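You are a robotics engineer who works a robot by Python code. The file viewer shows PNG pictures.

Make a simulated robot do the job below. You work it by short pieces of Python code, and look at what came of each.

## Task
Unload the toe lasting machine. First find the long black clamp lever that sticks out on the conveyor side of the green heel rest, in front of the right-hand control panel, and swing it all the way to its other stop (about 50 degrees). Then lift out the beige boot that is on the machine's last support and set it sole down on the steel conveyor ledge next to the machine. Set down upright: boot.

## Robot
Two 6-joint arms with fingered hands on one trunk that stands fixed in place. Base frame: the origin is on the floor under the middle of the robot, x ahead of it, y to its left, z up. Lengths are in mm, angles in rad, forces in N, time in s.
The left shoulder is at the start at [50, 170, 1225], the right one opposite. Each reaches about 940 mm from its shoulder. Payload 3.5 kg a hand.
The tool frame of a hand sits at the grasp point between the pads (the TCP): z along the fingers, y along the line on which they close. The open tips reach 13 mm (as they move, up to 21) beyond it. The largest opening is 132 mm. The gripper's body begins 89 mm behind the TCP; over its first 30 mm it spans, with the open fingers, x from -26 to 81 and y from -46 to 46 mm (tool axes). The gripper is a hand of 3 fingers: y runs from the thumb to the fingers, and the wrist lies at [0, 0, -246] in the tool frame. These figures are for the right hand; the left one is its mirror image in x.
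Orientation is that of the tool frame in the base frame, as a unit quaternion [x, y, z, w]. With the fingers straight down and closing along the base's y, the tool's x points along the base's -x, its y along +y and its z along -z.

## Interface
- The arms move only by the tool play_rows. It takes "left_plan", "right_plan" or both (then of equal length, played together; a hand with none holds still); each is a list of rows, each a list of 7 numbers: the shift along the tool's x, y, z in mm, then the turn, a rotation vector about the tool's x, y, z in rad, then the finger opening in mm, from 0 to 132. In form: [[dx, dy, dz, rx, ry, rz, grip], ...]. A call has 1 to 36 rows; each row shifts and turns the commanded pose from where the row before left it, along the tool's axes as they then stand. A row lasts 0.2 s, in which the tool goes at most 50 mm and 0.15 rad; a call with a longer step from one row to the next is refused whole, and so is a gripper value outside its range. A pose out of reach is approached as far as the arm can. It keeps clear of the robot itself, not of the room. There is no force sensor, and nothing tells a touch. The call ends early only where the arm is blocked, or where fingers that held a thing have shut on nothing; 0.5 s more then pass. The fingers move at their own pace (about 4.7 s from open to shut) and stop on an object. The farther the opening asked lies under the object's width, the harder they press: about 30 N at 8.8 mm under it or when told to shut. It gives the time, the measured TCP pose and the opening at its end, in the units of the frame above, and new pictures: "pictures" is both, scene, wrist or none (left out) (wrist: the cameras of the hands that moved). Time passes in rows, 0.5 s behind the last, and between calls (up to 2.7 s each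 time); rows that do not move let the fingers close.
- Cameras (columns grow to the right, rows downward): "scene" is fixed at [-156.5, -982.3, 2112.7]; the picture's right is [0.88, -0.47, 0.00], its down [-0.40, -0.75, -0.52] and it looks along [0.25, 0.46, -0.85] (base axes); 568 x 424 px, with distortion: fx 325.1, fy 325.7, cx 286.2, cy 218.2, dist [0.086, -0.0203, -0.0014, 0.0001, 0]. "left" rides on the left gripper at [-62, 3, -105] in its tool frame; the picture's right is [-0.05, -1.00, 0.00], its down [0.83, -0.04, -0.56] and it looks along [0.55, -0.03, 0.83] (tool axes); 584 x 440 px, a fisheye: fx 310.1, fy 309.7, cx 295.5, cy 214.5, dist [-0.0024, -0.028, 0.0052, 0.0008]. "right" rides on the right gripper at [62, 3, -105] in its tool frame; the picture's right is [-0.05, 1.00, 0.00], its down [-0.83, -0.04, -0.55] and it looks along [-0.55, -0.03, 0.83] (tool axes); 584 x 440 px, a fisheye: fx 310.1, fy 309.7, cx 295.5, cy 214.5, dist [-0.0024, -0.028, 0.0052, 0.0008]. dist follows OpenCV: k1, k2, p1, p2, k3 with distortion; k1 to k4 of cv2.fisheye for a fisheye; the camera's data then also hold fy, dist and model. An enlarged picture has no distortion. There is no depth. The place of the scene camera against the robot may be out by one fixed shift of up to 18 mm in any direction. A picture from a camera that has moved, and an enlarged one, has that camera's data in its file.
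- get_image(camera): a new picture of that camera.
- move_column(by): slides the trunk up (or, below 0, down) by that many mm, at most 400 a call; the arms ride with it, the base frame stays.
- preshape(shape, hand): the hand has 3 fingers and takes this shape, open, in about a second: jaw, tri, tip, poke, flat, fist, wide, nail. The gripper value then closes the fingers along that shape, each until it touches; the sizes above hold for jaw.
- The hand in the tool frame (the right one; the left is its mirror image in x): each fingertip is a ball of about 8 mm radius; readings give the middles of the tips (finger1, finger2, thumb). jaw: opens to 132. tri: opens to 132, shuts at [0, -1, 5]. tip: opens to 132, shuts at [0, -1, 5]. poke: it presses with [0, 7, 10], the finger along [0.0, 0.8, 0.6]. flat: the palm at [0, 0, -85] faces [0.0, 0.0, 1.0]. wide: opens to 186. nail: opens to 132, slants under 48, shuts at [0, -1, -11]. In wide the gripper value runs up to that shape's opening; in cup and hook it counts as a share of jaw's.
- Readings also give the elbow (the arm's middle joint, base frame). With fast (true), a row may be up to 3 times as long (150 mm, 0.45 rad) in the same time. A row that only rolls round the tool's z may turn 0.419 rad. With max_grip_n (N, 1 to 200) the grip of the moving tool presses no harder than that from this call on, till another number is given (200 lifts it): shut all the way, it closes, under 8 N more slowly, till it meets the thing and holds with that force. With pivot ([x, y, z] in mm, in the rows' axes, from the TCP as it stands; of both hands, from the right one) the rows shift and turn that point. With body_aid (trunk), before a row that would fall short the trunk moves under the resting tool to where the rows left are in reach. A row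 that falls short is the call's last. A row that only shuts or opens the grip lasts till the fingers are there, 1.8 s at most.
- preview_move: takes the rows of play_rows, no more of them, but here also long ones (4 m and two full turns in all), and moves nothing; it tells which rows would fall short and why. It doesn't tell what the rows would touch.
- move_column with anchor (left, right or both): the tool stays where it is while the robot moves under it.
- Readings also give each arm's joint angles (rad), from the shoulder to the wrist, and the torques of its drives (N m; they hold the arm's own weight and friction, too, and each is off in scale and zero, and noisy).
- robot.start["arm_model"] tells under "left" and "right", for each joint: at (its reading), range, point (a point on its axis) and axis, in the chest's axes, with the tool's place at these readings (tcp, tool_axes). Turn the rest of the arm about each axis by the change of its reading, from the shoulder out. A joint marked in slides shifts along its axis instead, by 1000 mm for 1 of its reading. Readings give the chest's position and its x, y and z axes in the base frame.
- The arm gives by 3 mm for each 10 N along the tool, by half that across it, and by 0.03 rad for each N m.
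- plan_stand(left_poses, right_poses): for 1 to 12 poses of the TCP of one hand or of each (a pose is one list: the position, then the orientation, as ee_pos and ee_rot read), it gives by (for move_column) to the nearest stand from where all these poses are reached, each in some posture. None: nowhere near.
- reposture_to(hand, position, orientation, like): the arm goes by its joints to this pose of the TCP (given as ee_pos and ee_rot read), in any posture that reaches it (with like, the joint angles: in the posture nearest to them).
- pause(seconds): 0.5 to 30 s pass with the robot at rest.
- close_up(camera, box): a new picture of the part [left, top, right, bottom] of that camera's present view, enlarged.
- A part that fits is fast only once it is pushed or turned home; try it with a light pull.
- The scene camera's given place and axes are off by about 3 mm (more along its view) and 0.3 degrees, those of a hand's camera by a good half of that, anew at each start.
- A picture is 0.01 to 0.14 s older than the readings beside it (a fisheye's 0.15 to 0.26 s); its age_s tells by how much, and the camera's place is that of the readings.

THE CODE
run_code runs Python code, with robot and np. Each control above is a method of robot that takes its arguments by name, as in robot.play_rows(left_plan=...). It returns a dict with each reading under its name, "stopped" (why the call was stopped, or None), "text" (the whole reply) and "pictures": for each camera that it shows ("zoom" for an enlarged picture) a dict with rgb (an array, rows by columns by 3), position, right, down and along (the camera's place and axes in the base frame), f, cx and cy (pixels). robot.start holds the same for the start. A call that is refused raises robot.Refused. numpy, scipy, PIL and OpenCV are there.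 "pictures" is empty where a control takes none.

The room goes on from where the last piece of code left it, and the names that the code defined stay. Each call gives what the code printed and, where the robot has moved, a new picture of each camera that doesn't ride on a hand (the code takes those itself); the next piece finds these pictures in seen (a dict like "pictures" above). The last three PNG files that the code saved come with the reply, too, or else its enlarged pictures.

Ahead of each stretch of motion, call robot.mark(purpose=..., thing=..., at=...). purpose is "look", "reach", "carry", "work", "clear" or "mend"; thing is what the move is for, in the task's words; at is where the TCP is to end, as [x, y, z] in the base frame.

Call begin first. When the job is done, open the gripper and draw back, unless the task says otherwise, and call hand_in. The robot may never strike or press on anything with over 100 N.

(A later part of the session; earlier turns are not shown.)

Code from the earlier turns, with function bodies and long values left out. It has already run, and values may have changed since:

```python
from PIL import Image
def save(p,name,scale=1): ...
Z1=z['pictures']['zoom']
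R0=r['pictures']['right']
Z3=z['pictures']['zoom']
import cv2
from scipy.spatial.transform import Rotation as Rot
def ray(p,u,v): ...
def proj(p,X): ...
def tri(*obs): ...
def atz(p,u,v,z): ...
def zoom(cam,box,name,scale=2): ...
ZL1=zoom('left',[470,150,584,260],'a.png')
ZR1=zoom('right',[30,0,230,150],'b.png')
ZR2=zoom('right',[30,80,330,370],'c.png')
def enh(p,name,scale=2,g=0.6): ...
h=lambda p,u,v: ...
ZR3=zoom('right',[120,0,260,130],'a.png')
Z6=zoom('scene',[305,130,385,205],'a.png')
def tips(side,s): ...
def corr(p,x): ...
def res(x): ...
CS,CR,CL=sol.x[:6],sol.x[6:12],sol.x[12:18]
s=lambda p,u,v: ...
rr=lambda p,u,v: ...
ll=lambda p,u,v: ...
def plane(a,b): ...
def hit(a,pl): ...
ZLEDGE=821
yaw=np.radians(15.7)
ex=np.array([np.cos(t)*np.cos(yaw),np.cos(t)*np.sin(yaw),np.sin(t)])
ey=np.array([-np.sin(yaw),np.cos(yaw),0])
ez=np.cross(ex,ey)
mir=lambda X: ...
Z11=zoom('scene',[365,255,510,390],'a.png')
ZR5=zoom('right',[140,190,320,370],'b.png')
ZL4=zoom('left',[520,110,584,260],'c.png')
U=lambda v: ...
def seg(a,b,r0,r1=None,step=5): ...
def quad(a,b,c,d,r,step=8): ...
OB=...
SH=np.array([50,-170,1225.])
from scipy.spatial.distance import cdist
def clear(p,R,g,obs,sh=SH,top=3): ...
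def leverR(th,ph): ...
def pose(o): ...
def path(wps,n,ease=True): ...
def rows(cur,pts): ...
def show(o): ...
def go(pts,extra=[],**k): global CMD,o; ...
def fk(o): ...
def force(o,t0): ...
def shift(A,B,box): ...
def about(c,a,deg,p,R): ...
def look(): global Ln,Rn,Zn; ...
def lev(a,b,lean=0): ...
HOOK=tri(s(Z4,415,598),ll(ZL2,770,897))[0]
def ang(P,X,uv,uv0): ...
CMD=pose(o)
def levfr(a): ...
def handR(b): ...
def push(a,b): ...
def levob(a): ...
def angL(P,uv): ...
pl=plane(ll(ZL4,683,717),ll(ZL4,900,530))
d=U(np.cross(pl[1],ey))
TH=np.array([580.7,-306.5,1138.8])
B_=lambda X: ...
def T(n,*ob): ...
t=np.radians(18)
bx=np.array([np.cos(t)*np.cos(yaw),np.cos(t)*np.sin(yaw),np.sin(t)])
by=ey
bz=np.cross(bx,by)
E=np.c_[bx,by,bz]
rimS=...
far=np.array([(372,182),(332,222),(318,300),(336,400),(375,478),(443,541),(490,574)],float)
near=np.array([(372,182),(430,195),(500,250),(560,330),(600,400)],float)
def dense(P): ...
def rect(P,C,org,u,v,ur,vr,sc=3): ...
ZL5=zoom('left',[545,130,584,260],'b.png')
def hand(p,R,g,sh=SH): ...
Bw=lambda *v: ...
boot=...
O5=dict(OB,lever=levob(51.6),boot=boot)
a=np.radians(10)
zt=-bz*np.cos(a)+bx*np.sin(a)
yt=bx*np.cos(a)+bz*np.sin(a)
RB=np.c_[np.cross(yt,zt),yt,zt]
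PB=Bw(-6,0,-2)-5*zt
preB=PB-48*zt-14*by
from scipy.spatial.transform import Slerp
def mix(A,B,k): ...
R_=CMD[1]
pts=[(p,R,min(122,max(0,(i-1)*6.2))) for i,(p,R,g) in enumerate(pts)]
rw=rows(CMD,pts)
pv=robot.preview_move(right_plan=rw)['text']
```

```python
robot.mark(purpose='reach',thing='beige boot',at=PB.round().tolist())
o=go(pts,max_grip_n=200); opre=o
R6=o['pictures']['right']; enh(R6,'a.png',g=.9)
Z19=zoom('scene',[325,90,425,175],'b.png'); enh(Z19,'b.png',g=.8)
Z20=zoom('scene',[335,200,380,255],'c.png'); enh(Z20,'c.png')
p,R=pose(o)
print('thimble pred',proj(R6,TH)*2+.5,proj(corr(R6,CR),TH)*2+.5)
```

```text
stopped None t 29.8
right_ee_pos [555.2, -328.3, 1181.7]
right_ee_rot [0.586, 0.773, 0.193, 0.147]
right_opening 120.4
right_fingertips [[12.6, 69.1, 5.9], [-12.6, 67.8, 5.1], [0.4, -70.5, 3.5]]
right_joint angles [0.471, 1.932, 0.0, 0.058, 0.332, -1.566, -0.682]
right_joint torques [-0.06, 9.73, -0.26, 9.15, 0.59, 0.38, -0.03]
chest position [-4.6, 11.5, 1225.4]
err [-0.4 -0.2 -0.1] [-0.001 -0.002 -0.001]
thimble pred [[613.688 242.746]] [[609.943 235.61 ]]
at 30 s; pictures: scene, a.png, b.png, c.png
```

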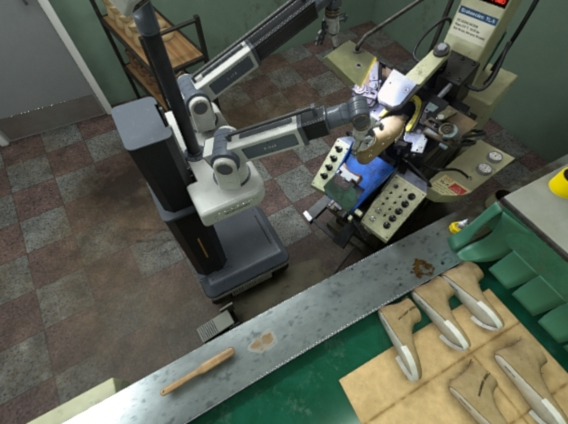

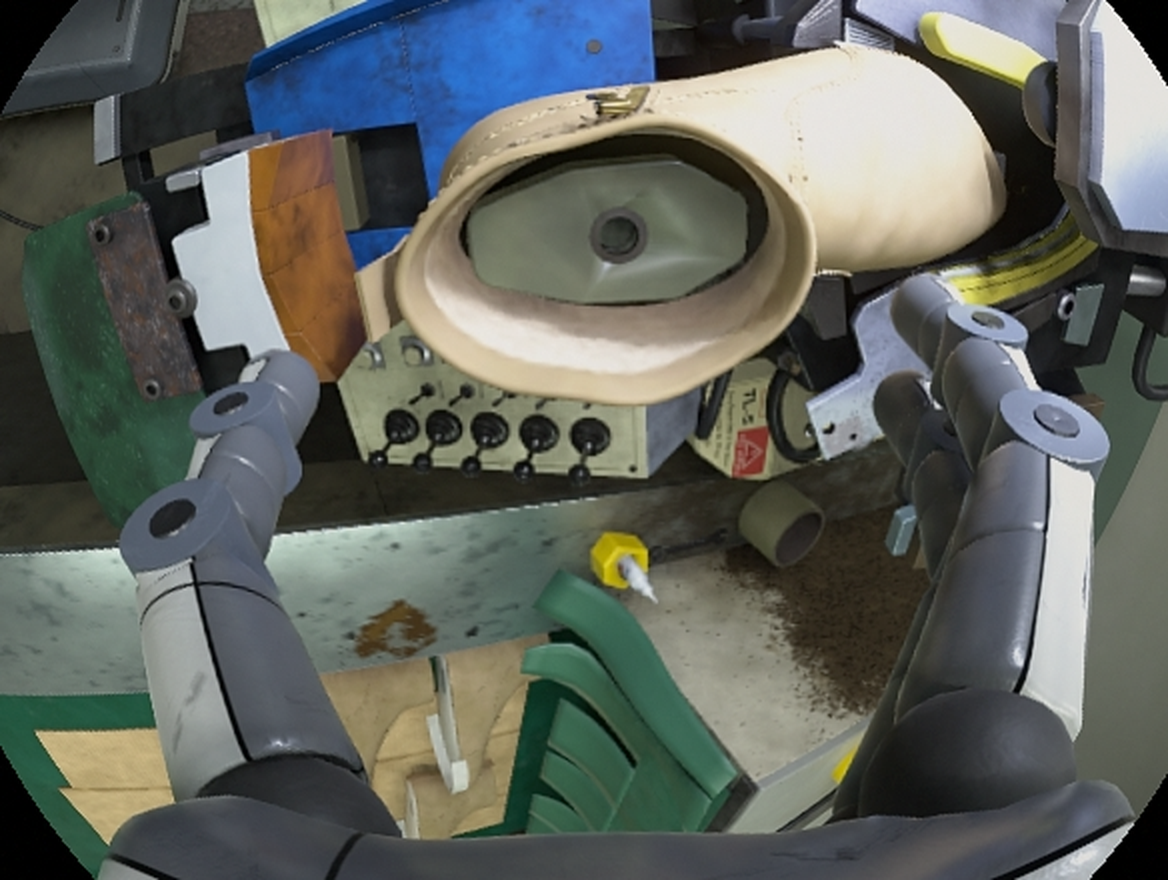

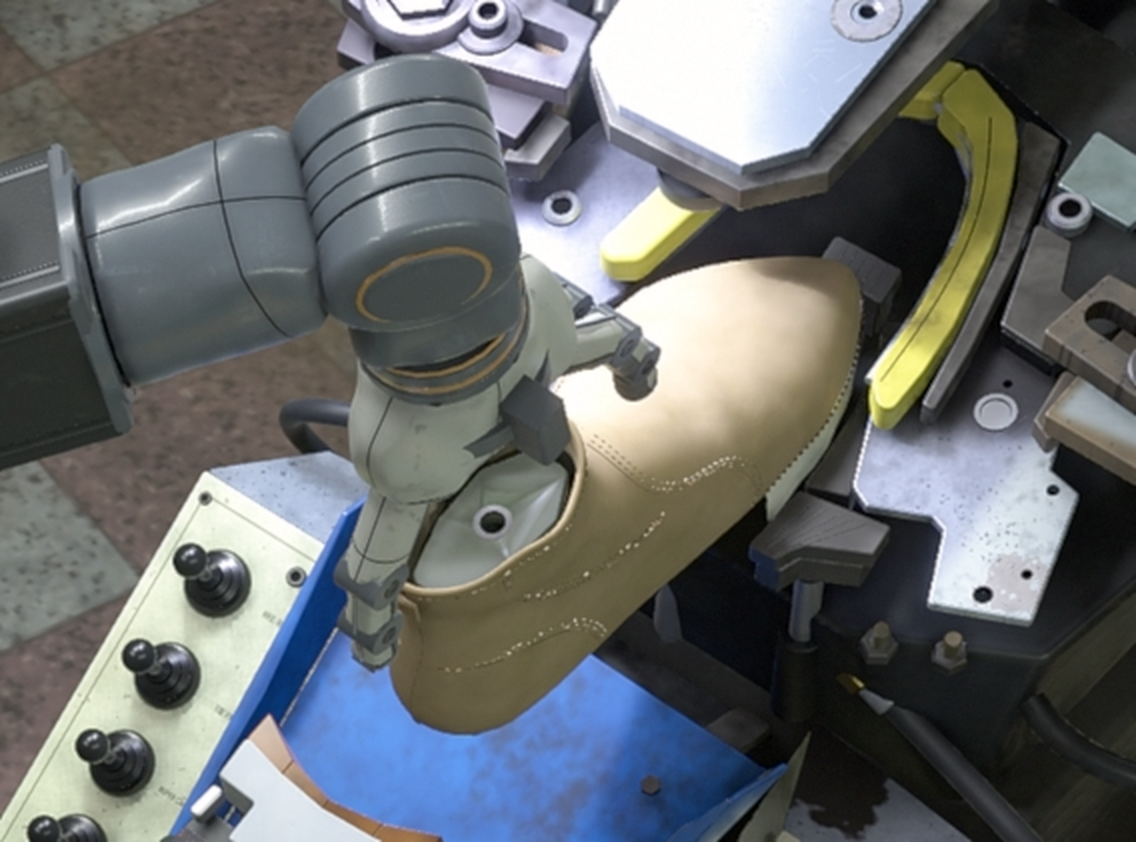

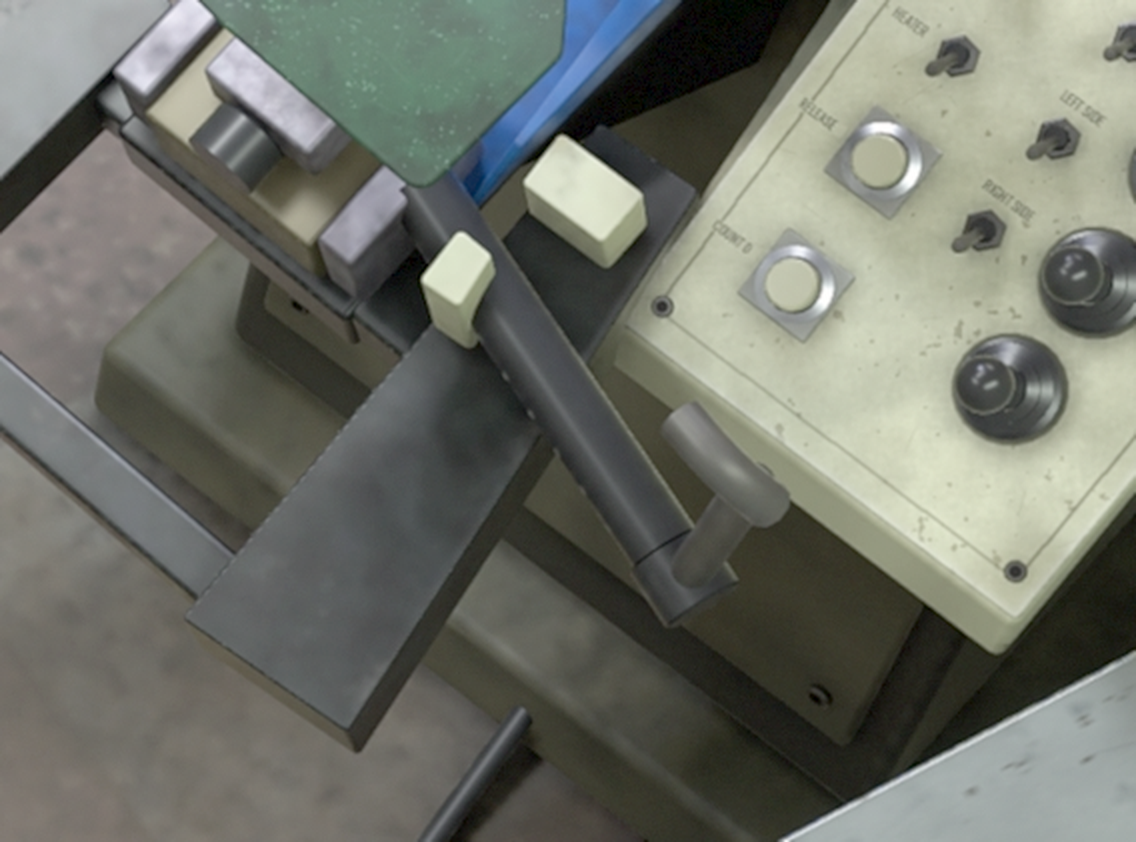

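```python
print(ang(Z20,HOOK,(680,418),(415,598)))
print(B_(tri(h(R6,619,236),s(Z19,492,522),rr(ZR2,566,405))[0]), B_(hit(h(R6,619,236),(TH,bz))))
PB2=PB+1.2*by
pts=path([(CMD[0],CMD[1],122),(PB2-22*zt-2*by,RB,120),(PB2,RB,112)],5)
o=go(pts,extra=[[0,0,0,0,0,0,0]]); ogb=o
R7=o['pictures']['right']; enh(R7,'a.png',g=.9)
Z21=zoom('scene',[325,90,425,175],'b.png'); enh(Z21,'b.png',g=.8)
```

```text
(np.float64(50.4), np.float64(1.5))
[ 0.4  0.8 -0. ] [1.5 1.8 0. ]
stopped None t 33.5
right_ee_pos [572.6, -308.0, 1139.0]
right_ee_rot [0.587, 0.772, 0.194, 0.146]
right_opening 89.1
right_fingertips [[12.2, 55.1, 4.1], [-11.4, 54.7, 4.7], [0.1, -48.0, 4.7]]
right_joint angles [0.414, 1.845, 0.0, 0.051, 0.314, -1.464, -0.656]
right_joint torques [0.4, 9.74, -0.52, 6.11, 0.04, -0.01, -0.11]
chest position [-4.5, 11.8, 1225.4]
err [-0.6 -0.6 -0.5] [ 0.003 -0.001 -0.003]
at 34 s; pictures: scene, a.png, b.png
```

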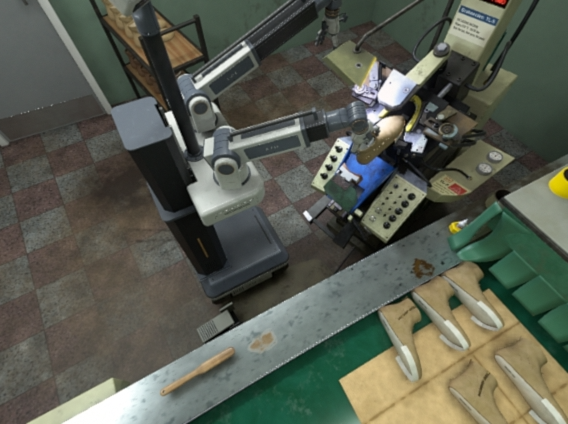

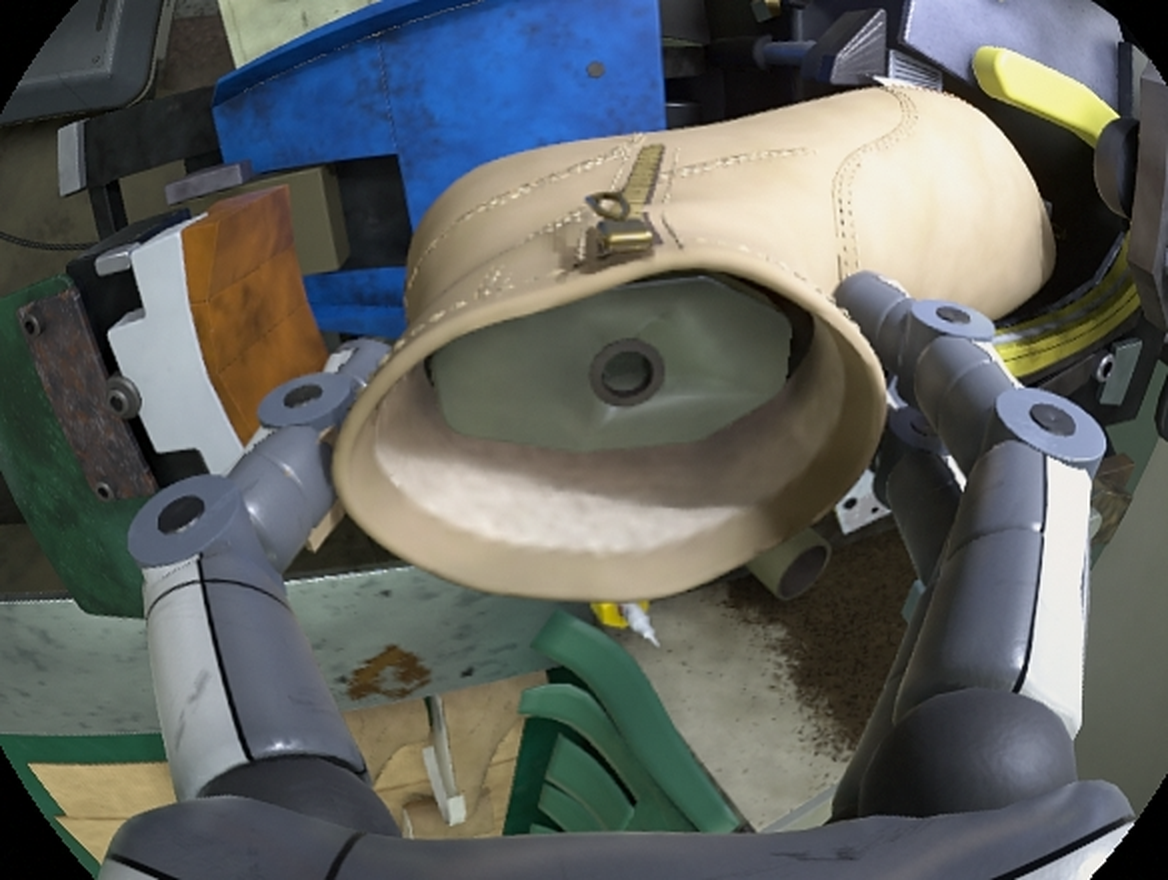

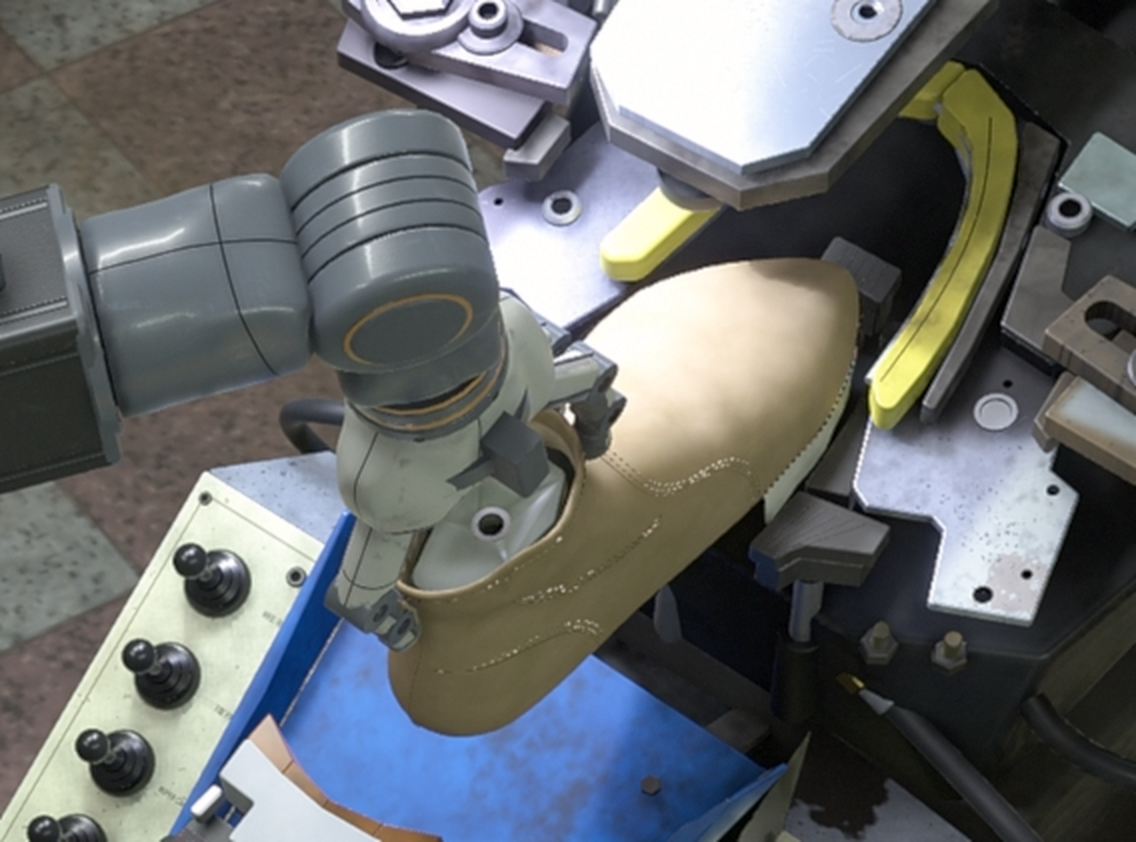

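```python
T('pad',s(Z21,675,197),h(R7,1100,165),h(R6,1026,100))
pts=path([(CMD[0],RB,0),(PB2+16*bz-2*bx,RB,0),(PB2+32*bz-16*bx-3*by,RB,0)],6)
print(np.linalg.norm(pts[-1][0]-246*zt-SH))
robot.mark(purpose='carry',thing='beige boot',at=[300,-726,932])
o=go(pts); olift=o; print(force(o,np.array(opre['right_joint torques'])))
R8=o['pictures']['right']; enh(R8,'a.png',g=.9)
Z22=zoom('scene',[325,90,425,175],'b.png'); enh(Z22,'b.png',g=.8)
ZL6=zoom('left',[520,110,584,260],'c.png'); enh(ZL6,'c.png',g=.8)
```

```text
pad [ 734.8 -211.  1168.1] [0.1, 0.2, 0.3] [174.7  50.2 -26. ]
455.58276722480144
stopped None t 35.3
right_ee_pos [550.4, -317.9, 1165.1]
right_ee_rot [0.586, 0.775, 0.19, 0.143]
right_opening 88.2
right_fingertips [[11.6, 53.4, 5.8], [-11.5, 52.0, 6.5], [-0.6, -49.7, 4.2]]
right_joint angles [0.45, 1.908, 0.0, 0.044, 0.318, -1.543, -0.674]
right_joint torques [-0.57, 14.14, -0.49, 11.34, 1.72, 1.53, 0.07]
chest position [-2.2, 10.7, 1225.5]
err [ 0.5 -0.9  0.2] [-0.001  0.009  0.002]
[1.8 1.  8.6]
at 35 s; pictures: scene, a.png, b.png, c.png
```

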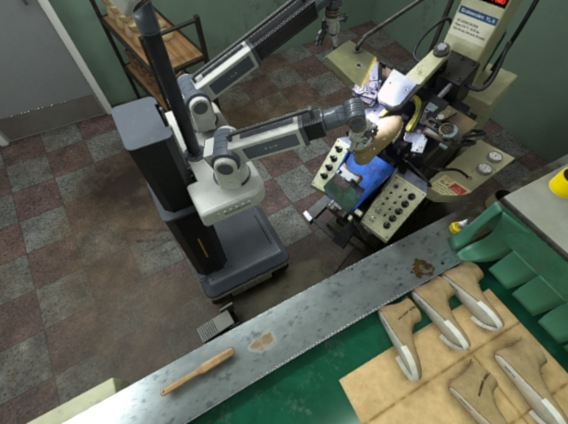

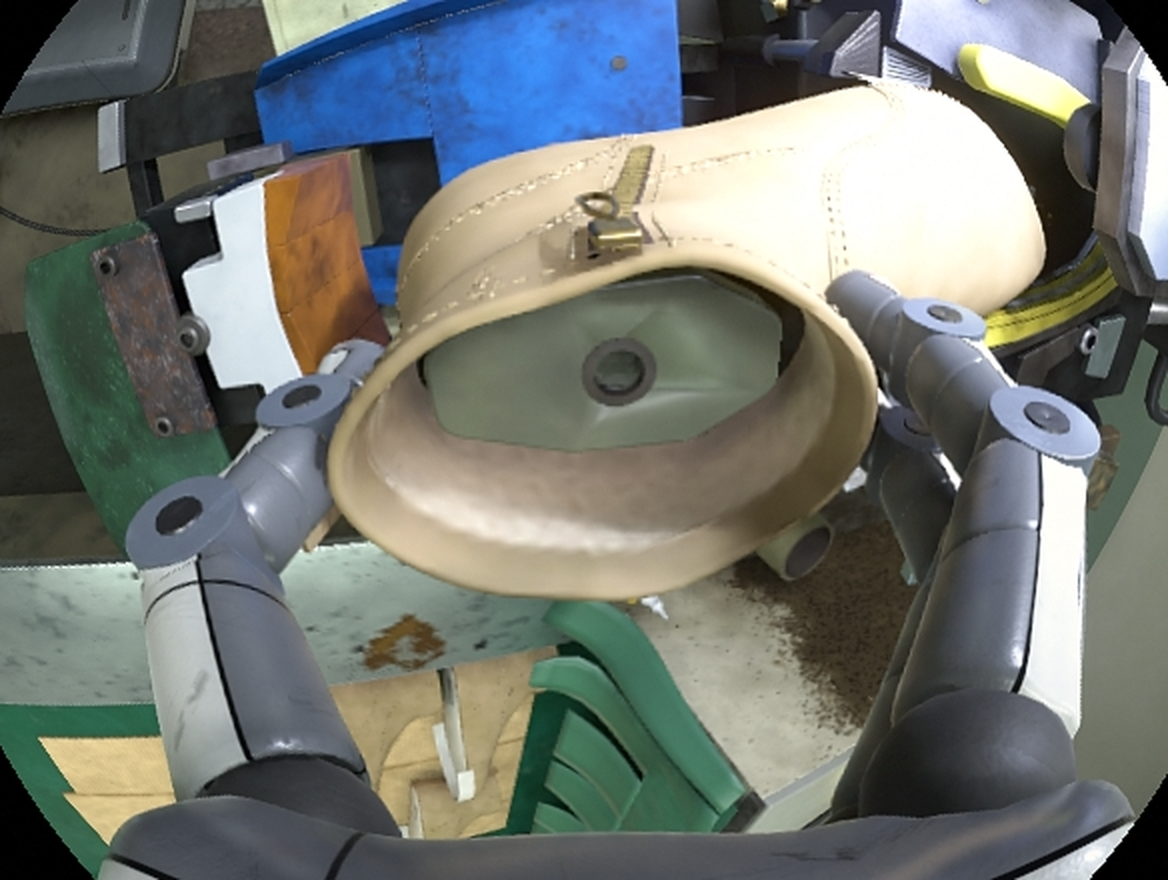

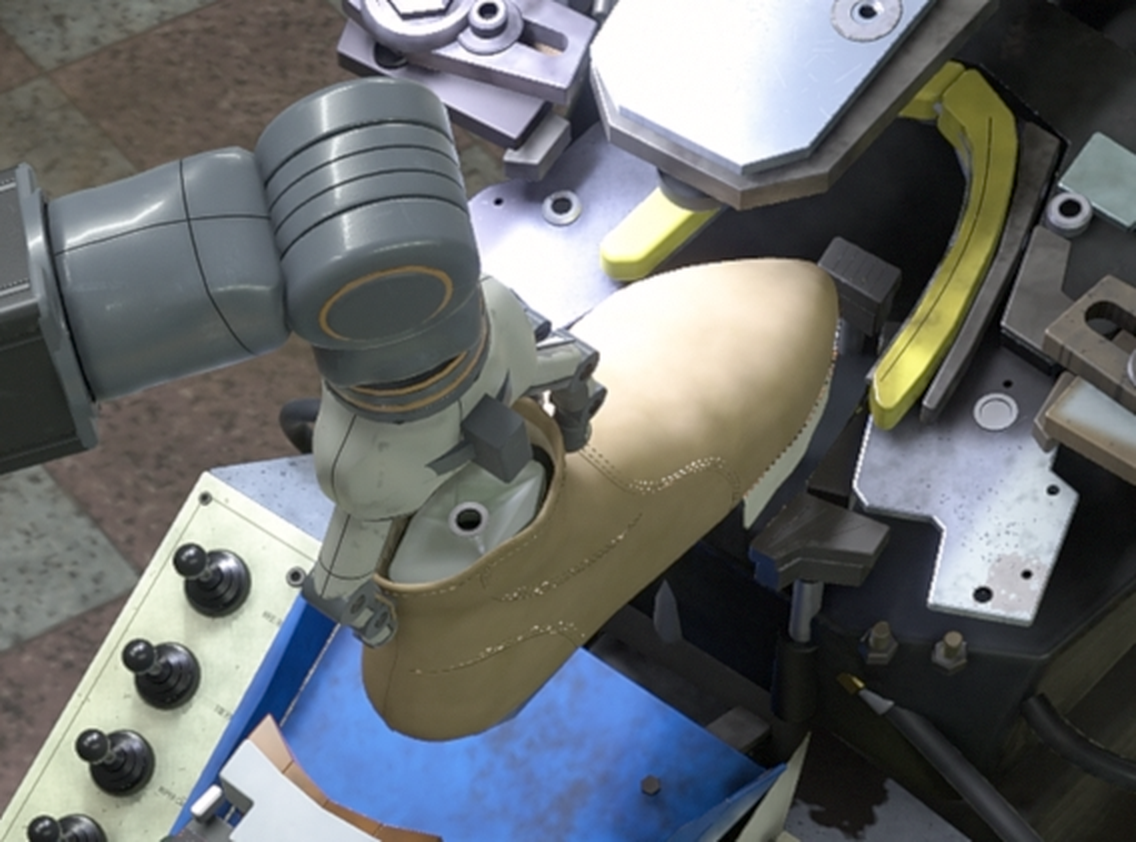

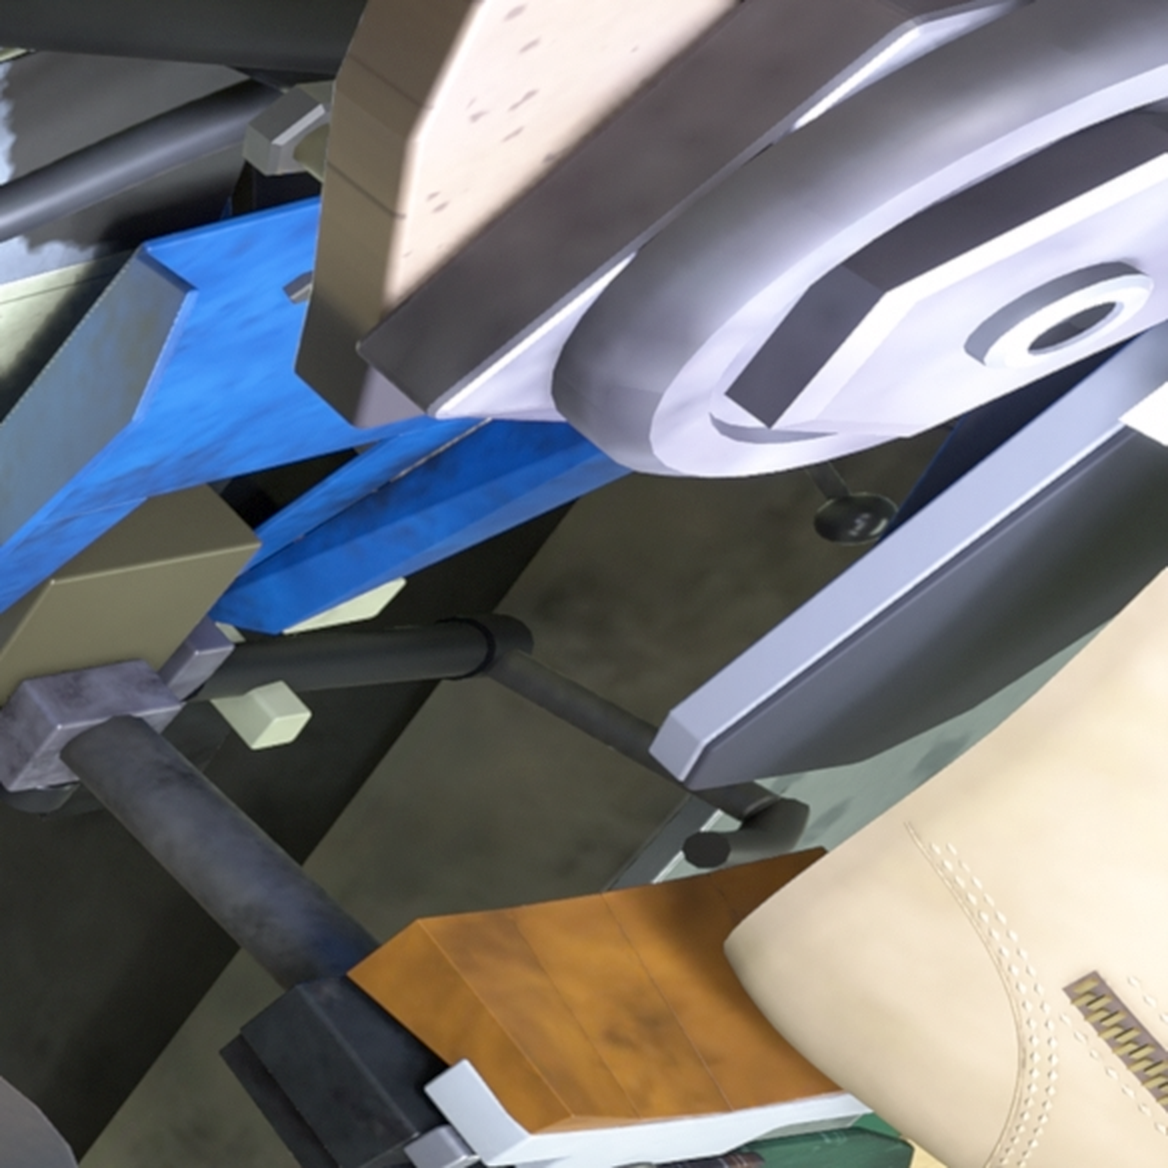

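```python
pl=plane(ll(ZL6,705,745),ll(ZL6,1120,425)); d=U(np.cross(pl[1],ey)); print('support tilt',np.degrees(np.arcsin(d[2])))
T('mechL',s(Z21,489,12),rr(R0,(645+.5)/1.6*2-.5,(526+.5)/1.6*2-.5))
T('mechL corner',s(Z21,572,95),rr(R0,(588+.5)/1.6*2-.5,(567+.5)/1.6*2-.5))
T('ring R',s(Z21,1070,211),h(R7,1106,368))
# boot in the tool frame
pg,Rg_=pose(ogb)
Eb=Rot.from_rotvec(by*np.radians(0.7)).as_matrix()@E
Rtb=Rg_.T@Eb; ttb=Rg_.T@(TH-3.5*bx-pg)
bl=np.vstack([seg([-35,0,-85],[120,0,-85],27),seg([-40,0,-98],[190,0,-98],12),seg([100,48,-115],[150,55,-115],8),seg([150,55,-115],[215,0,-112],8),seg([100,-42,-115],[160,-42,-115],8),seg([160,-42,-115],[215,-5,-112],8),seg([60,5,-75],[195,0,-90],40,24),seg([130,25,-88],[170,20,-88],28),seg([-10,0,-70],[-8,0,-5],40)])
O6={k:OB[k] for k in('green','heel','panel','ledge')}
O6['lever']=levob(51.6)
O6['toepad']=np.vstack([quad(Bw(175,19,-2),Bw(171,83,-2),Bw(300,120,0),Bw(300,-10,0),7),quad(Bw(175,19,-2),Bw(200,-8,-2),Bw(300,-10,0),Bw(300,19,0),7),seg(Bw(190,50,-22),Bw(195,50,-22),20)])
O6['wipeR']=np.vstack([seg(Bw(175,-63,-84),Bw(290,-40,-84),10),quad(Bw(135,-70,-100),Bw(125,-150,-100),Bw(250,-150,-100),Bw(250,-70,-100),3),seg(Bw(100,-60,-118),Bw(125,-90,-118),14)])
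O6['mechR']=quad(Bw(165,-135,-65),Bw(165,-300,-65),Bw(300,-300,-65),Bw(300,-135,-65),30)
O6['sticks']=seg([582,-547,846],[725,-508,960],14)
def bootclear(p,R,top=2):
    A=bl.copy(); A[:,:3]=p+(ttb+A[:,:3]@Rtb.T)@R.T
    return sorted((round(float((cdist(A[:,:3],B[:,:3])-A[:,3:4]-B[:,3]).min()),1),b) for b,B in O6.items())[:top]
def toolR(yawd,pitchd): return Rot.from_euler('ZY',[yawd,-pitchd],degrees=True).as_matrix()@Rtb.T
RP=toolR(0,0.5); THP=np.array([300,-727,ZLEDGE+108.]); PP=THP-RP@ttb; print(PP,RP)
wps=[(CMD[0],CMD[1],0),([520,-338,1198],toolR(14,10),0),([486,-410,1218],toolR(9,3),0),([425,-560,1180],toolR(3,.5),0),([335,-695,1070],RP,0),(PP+[3,1,55],RP,0),(PP+[0,0,24],RP,0)]
pts=path(wps,27)
print(bootclear(*CMD))
for p,R,g in pts: print(p.round(),round(np.linalg.norm(p-246*R[:,2]-SH)),bootclear(p,R))
rw=rows(CMD,pts); print(max(np.linalg.norm(r[3:6]) for r in rw),max(np.linalg.norm(r[:3]) for r in rw))
pv=robot.preview_move(right_plan=rw+rows(pts[-1][:2],[(PP,RP,0)]))['text']; print(pv)
```

```text
support tilt -19.58847274845551
mechL [ 728.9  -83.2 1175.6] [0.3, 0.3] [204.5 174.9 -27.8]
mechL corner [ 748.1 -122.3 1172.2] [15.9, 15.9] [211.  132.  -33.4]
ring R [ 884.7 -289.1 1160.8] [2.0, 2.0] [289.6 -65.5 -71. ]
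[ 295.703 -726.252  931.636] [[ 0.003  0.981  0.196]
 [ 1.    -0.004  0.001]
 [ 0.001  0.196 -0.981]]
[(14.8, 'toepad'), (15.1, 'wipeR')]
[ 545. -319. 1170.] 458 [(17.1, 'toepad'), (18.2, 'wipeR')]
[ 537. -324. 1180.] 463 [(22.4, 'wipeR'), (23.4, 'toepad')]
[ 524. -334. 1194.] 472 [(26.3, 'wipeR'), (29.0, 'heel')]
[ 511. -350. 1206.] 482 [(28.0, 'wipeR'), (32.8, 'heel')]
[ 501. -372. 1213.] 493 [(33.1, 'wipeR'), (38.4, 'heel')]
[ 491. -396. 1217.] 504 [(39.8, 'mechR'), (41.9, 'wipeR')]
[ 482. -421. 1218.] 513 [(46.9, 'mechR'), (47.7, 'heel')]
[ 473. -446. 1216.] 520 [(53.9, 'heel'), (63.3, 'mechR')]
[ 464. -471. 1212.] 527 [(62.4, 'heel'), (73.9, 'green')]
[ 454. -494. 1206.] 533 [(67.1, 'heel'), (74.0, 'green')]
[ 445. -517. 1198.] 538 [(68.5, 'heel'), (74.2, 'green')]
[ 435. -540. 1189.] 543 [(75.6, 'heel'), (78.3, 'green')]
[ 424. -562. 1179.] 548 [(82.1, 'green'), (87.2, 'heel')]
[ 413. -583. 1168.] 553 [(86.1, 'green'), (102.3, 'heel')]
[ 402. -604. 1156.] 558 [(90.8, 'green'), (119.6, 'heel')]
[ 390. -624. 1143.] 563 [(100.7, 'green'), (120.3, 'lever')]
[ 378. -642. 1129.] 568 [(110.7, 'lever'), (114.3, 'green')]
[ 365. -660. 1113.] 573 [(103.1, 'lever'), (130.4, 'green')]
[ 353. -676. 1096.] 577 [(97.0, 'lever'), (146.2, 'green')]
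[ 340. -690. 1078.] 581 [(90.5, 'lever'), (130.8, 'ledge')]
[ 327. -703. 1057.] 584 [(87.5, 'lever'), (110.7, 'ledge')]
[ 315. -713. 1036.] 587 [(88.6, 'lever'), (88.9, 'ledge')]
[ 305. -721. 1012.] 589 [(65.6, 'ledge'), (92.9, 'lever')]
[ 299. -725.  990.] 590 [(43.7, 'ledge'), (98.3, 'lever')]
[ 297. -726.  973.] 591 [(26.5, 'ledge'), (102.9, 'lever')]
[ 296. -726.  961.] 591 [(14.8, 'ledge'), (106.5, 'lever')]
[ 296. -726.  956.] 591 [(9.0, 'ledge'), (108.6, 'lever')]
0.05750722494363186 26.94747533553998
every row is in reach
right fingertips at the last pose, as now bent (base frame): [[348.0, -714.0, 936.0], [348.0, -738.0, 936.0], [247.0, -726.0, 917.0]]
at 35 s; pictures: scene
```

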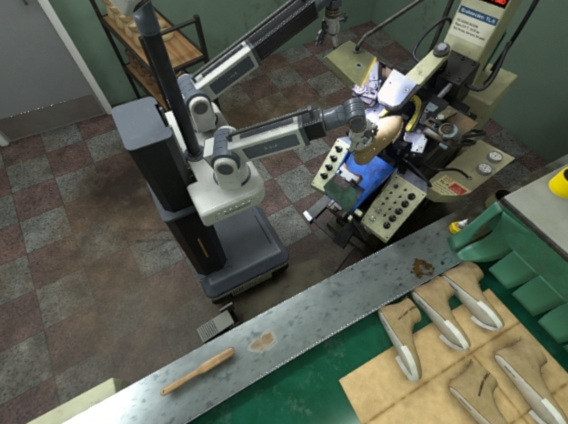

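```python
for z_ in (-80,-55,-35):
    print(z_,[B_(hit(s(Z21,*uv),(TH+ez*z_,ez))) for uv in [(1040,420),(1065,372),(1045,335),(1105,273)]],[B_(hit(s(Z1,u*2,v*2),(TH+ez*z_,ez))) for u,v in [(443,132),(505,80),(440,100)]])
print('L front corners',tri(rr(R0,(565+.5)/1.6*2,(472+.5)/1.6*2),ll(ZL4,660,418))[0],B_(hit(rr(R0,565/.8,472/.8),(TH-45*ez,ez))),B_(hit(rr(R0,720/.8,422/.8),(TH-45*ez,ez))),B_(hit(rr(R0,549/.8,475/.8),(TH-75*ez,ez))))
```

```text
-80 [array([ 201.7, -118.5,  -73. ]), array([ 225.1, -112.7,  -72.2]), array([234.5, -95.6, -71.9]), array([271.2, -96.8, -70.6])] [array([ 204.9, -231.6,  -72.9]), array([ 341.2, -250.9,  -68.2]), array([ 251.5, -191.1,  -71.3])]
-55 [array([ 187.4, -125. ,  -48.5]), array([ 210.4, -119.3,  -47.7]), array([ 219.5, -102.6,  -47.3]), array([ 255.6, -103.8,  -46.1])] [array([ 190.6, -235.9,  -48.4]), array([ 324.1, -254.8,  -43.7]), array([ 236.1, -196.2,  -46.8])]
-35 [array([ 175.9, -130.2,  -28.9]), array([ 198.5, -124.6,  -28.1]), array([ 207.5, -108.1,  -27.8]), array([ 242.9, -109.2,  -26.6])] [array([ 179. , -239.4,  -28.7]), array([ 310.5, -258. ,  -24.1]), array([ 223.9, -200.3,  -27.2])]
L front corners [ 699.5 -112.7 1131.4] [163.2 138.7 -39.4] [159.4 227.5 -39.5] [180.8 126.6 -68.7]
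at 35 s; pictures: none, as the robot has not moved
```

```python
RP=toolR(0,-1.0); PP=THP-RP@ttb
wps=[(CMD[0],CMD[1],0),([520,-338,1198],toolR(14,10),0),([486,-410,1218],toolR(9,3),0),([425,-560,1180],toolR(3,0),0),([335,-695,1070],RP,0),(PP+[3,1,55],RP,0),(PP+[0,0,25],RP,0)]
pts=path(wps,26)
robot.mark(purpose='carry',thing='beige boot',at=PP.round().tolist())
o=go(pts); ohov=o
R9=o['pictures']['right']; enh(R9,'a.png',g=.9)
Z23=zoom('scene',[320,235,440,330],'b.png'); enh(Z23,'b.png',g=.8)
ZL7=zoom('left',[490,220,584,350],'c.png'); enh(ZL7,'c.png',g=.8)
```

```text
stopped None t 41.1
right_ee_pos [296.0, -727.7, 956.5]
right_ee_rot [0.705, 0.704, 0.063, 0.059]
right_opening 88.2
right_fingertips [[11.6, 53.4, 5.8], [-11.5, 52.0, 6.5], [-0.6, -49.7, 4.2]]
right_joint angles [1.223, 1.517, 0.0, 0.185, 0.164, -1.473, -1.232]
right_joint torques [-0.8, 18.56, -0.56, -1.03, 1.31, 0.29, -0.03]
chest position [-3.3, 10.3, 1224.9]
err [ 0.2 -1.4 -0.2] [ 0.004 -0.002  0.002]
at 41 s; pictures: scene, a.png, b.png, c.png
```

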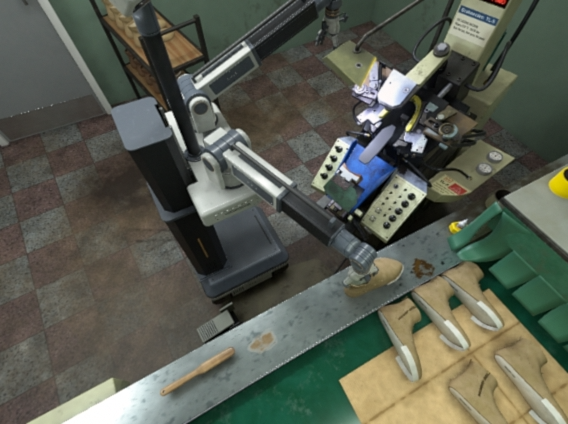

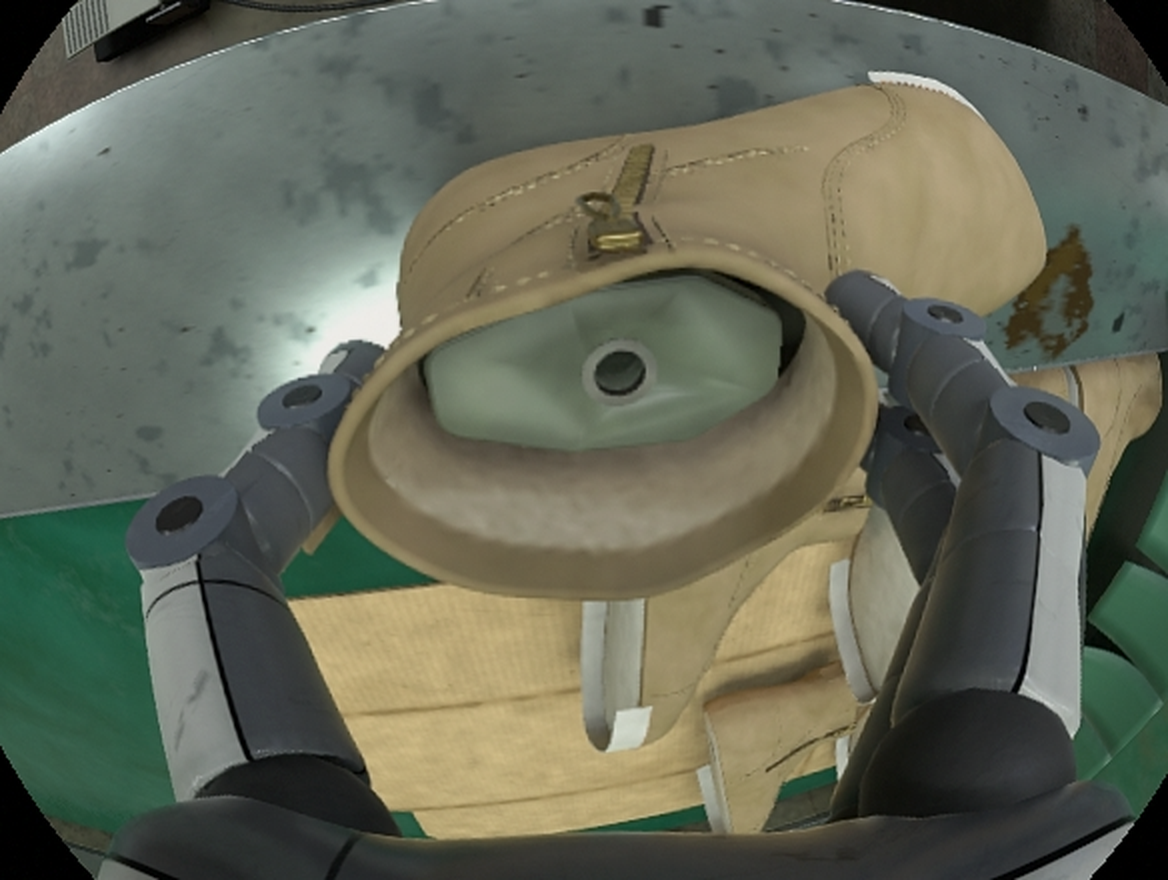

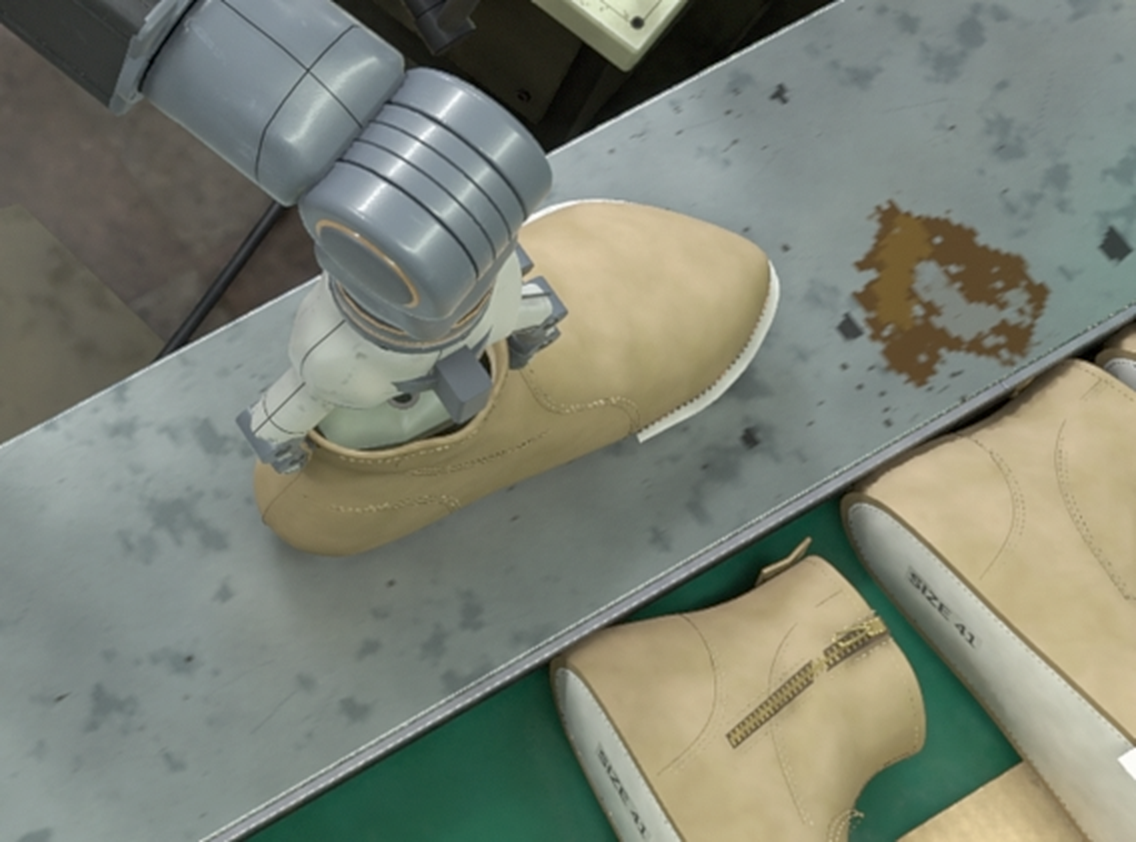

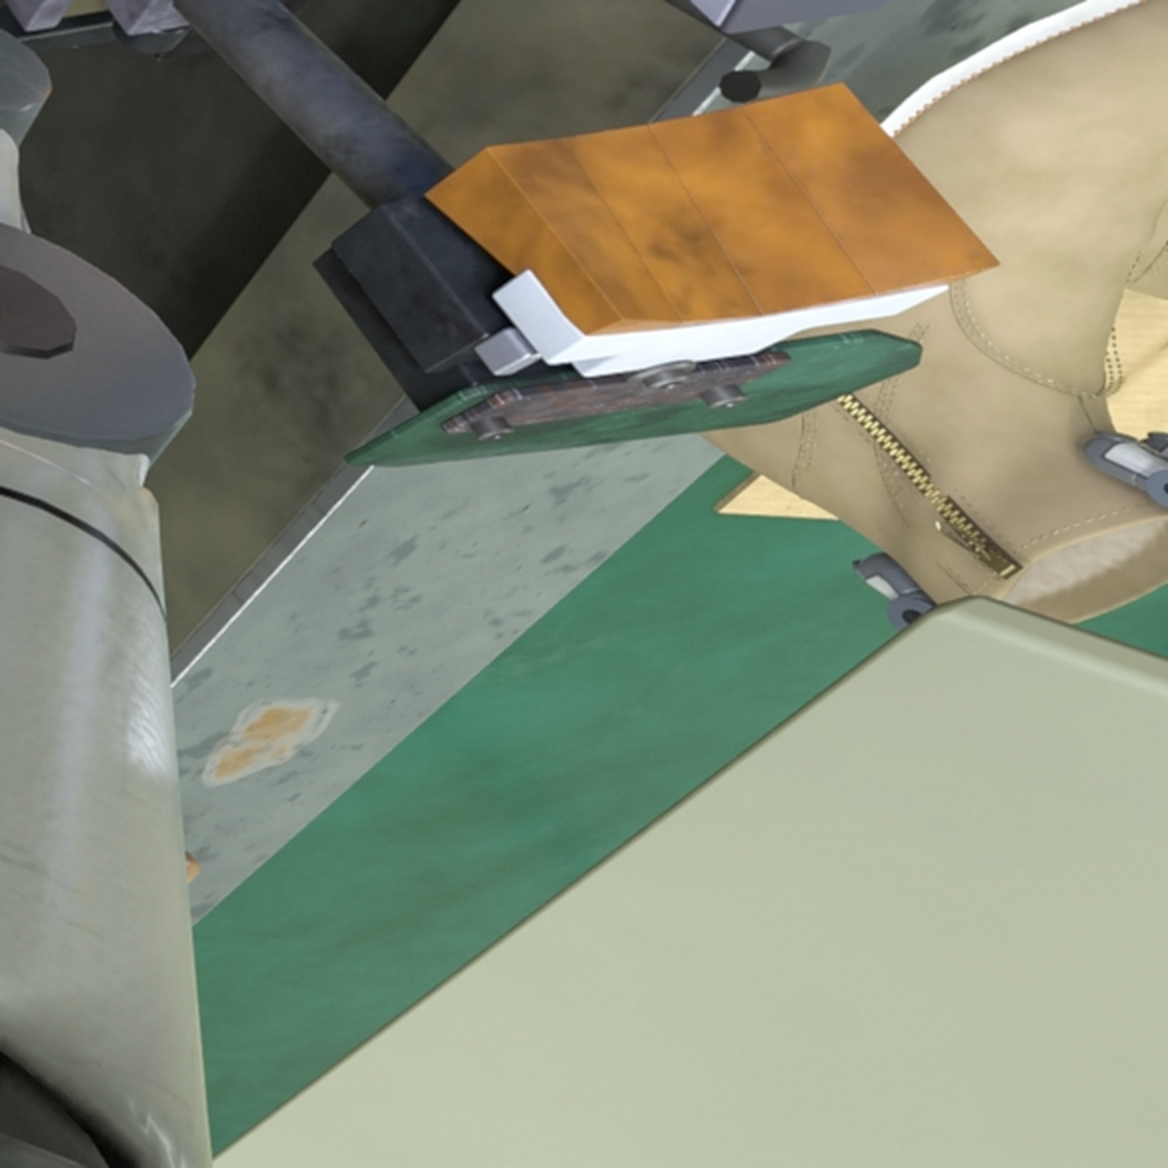

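```python
Z24=zoom('scene',[345,110,415,175],'a.png'); enh(Z24,'a.png',g=.8)
ZL8=zoom('left',[520,110,584,260],'b.png'); enh(ZL8,'b.png',g=.8)
```

```text
at 41 s; pictures: a.png, b.png
```

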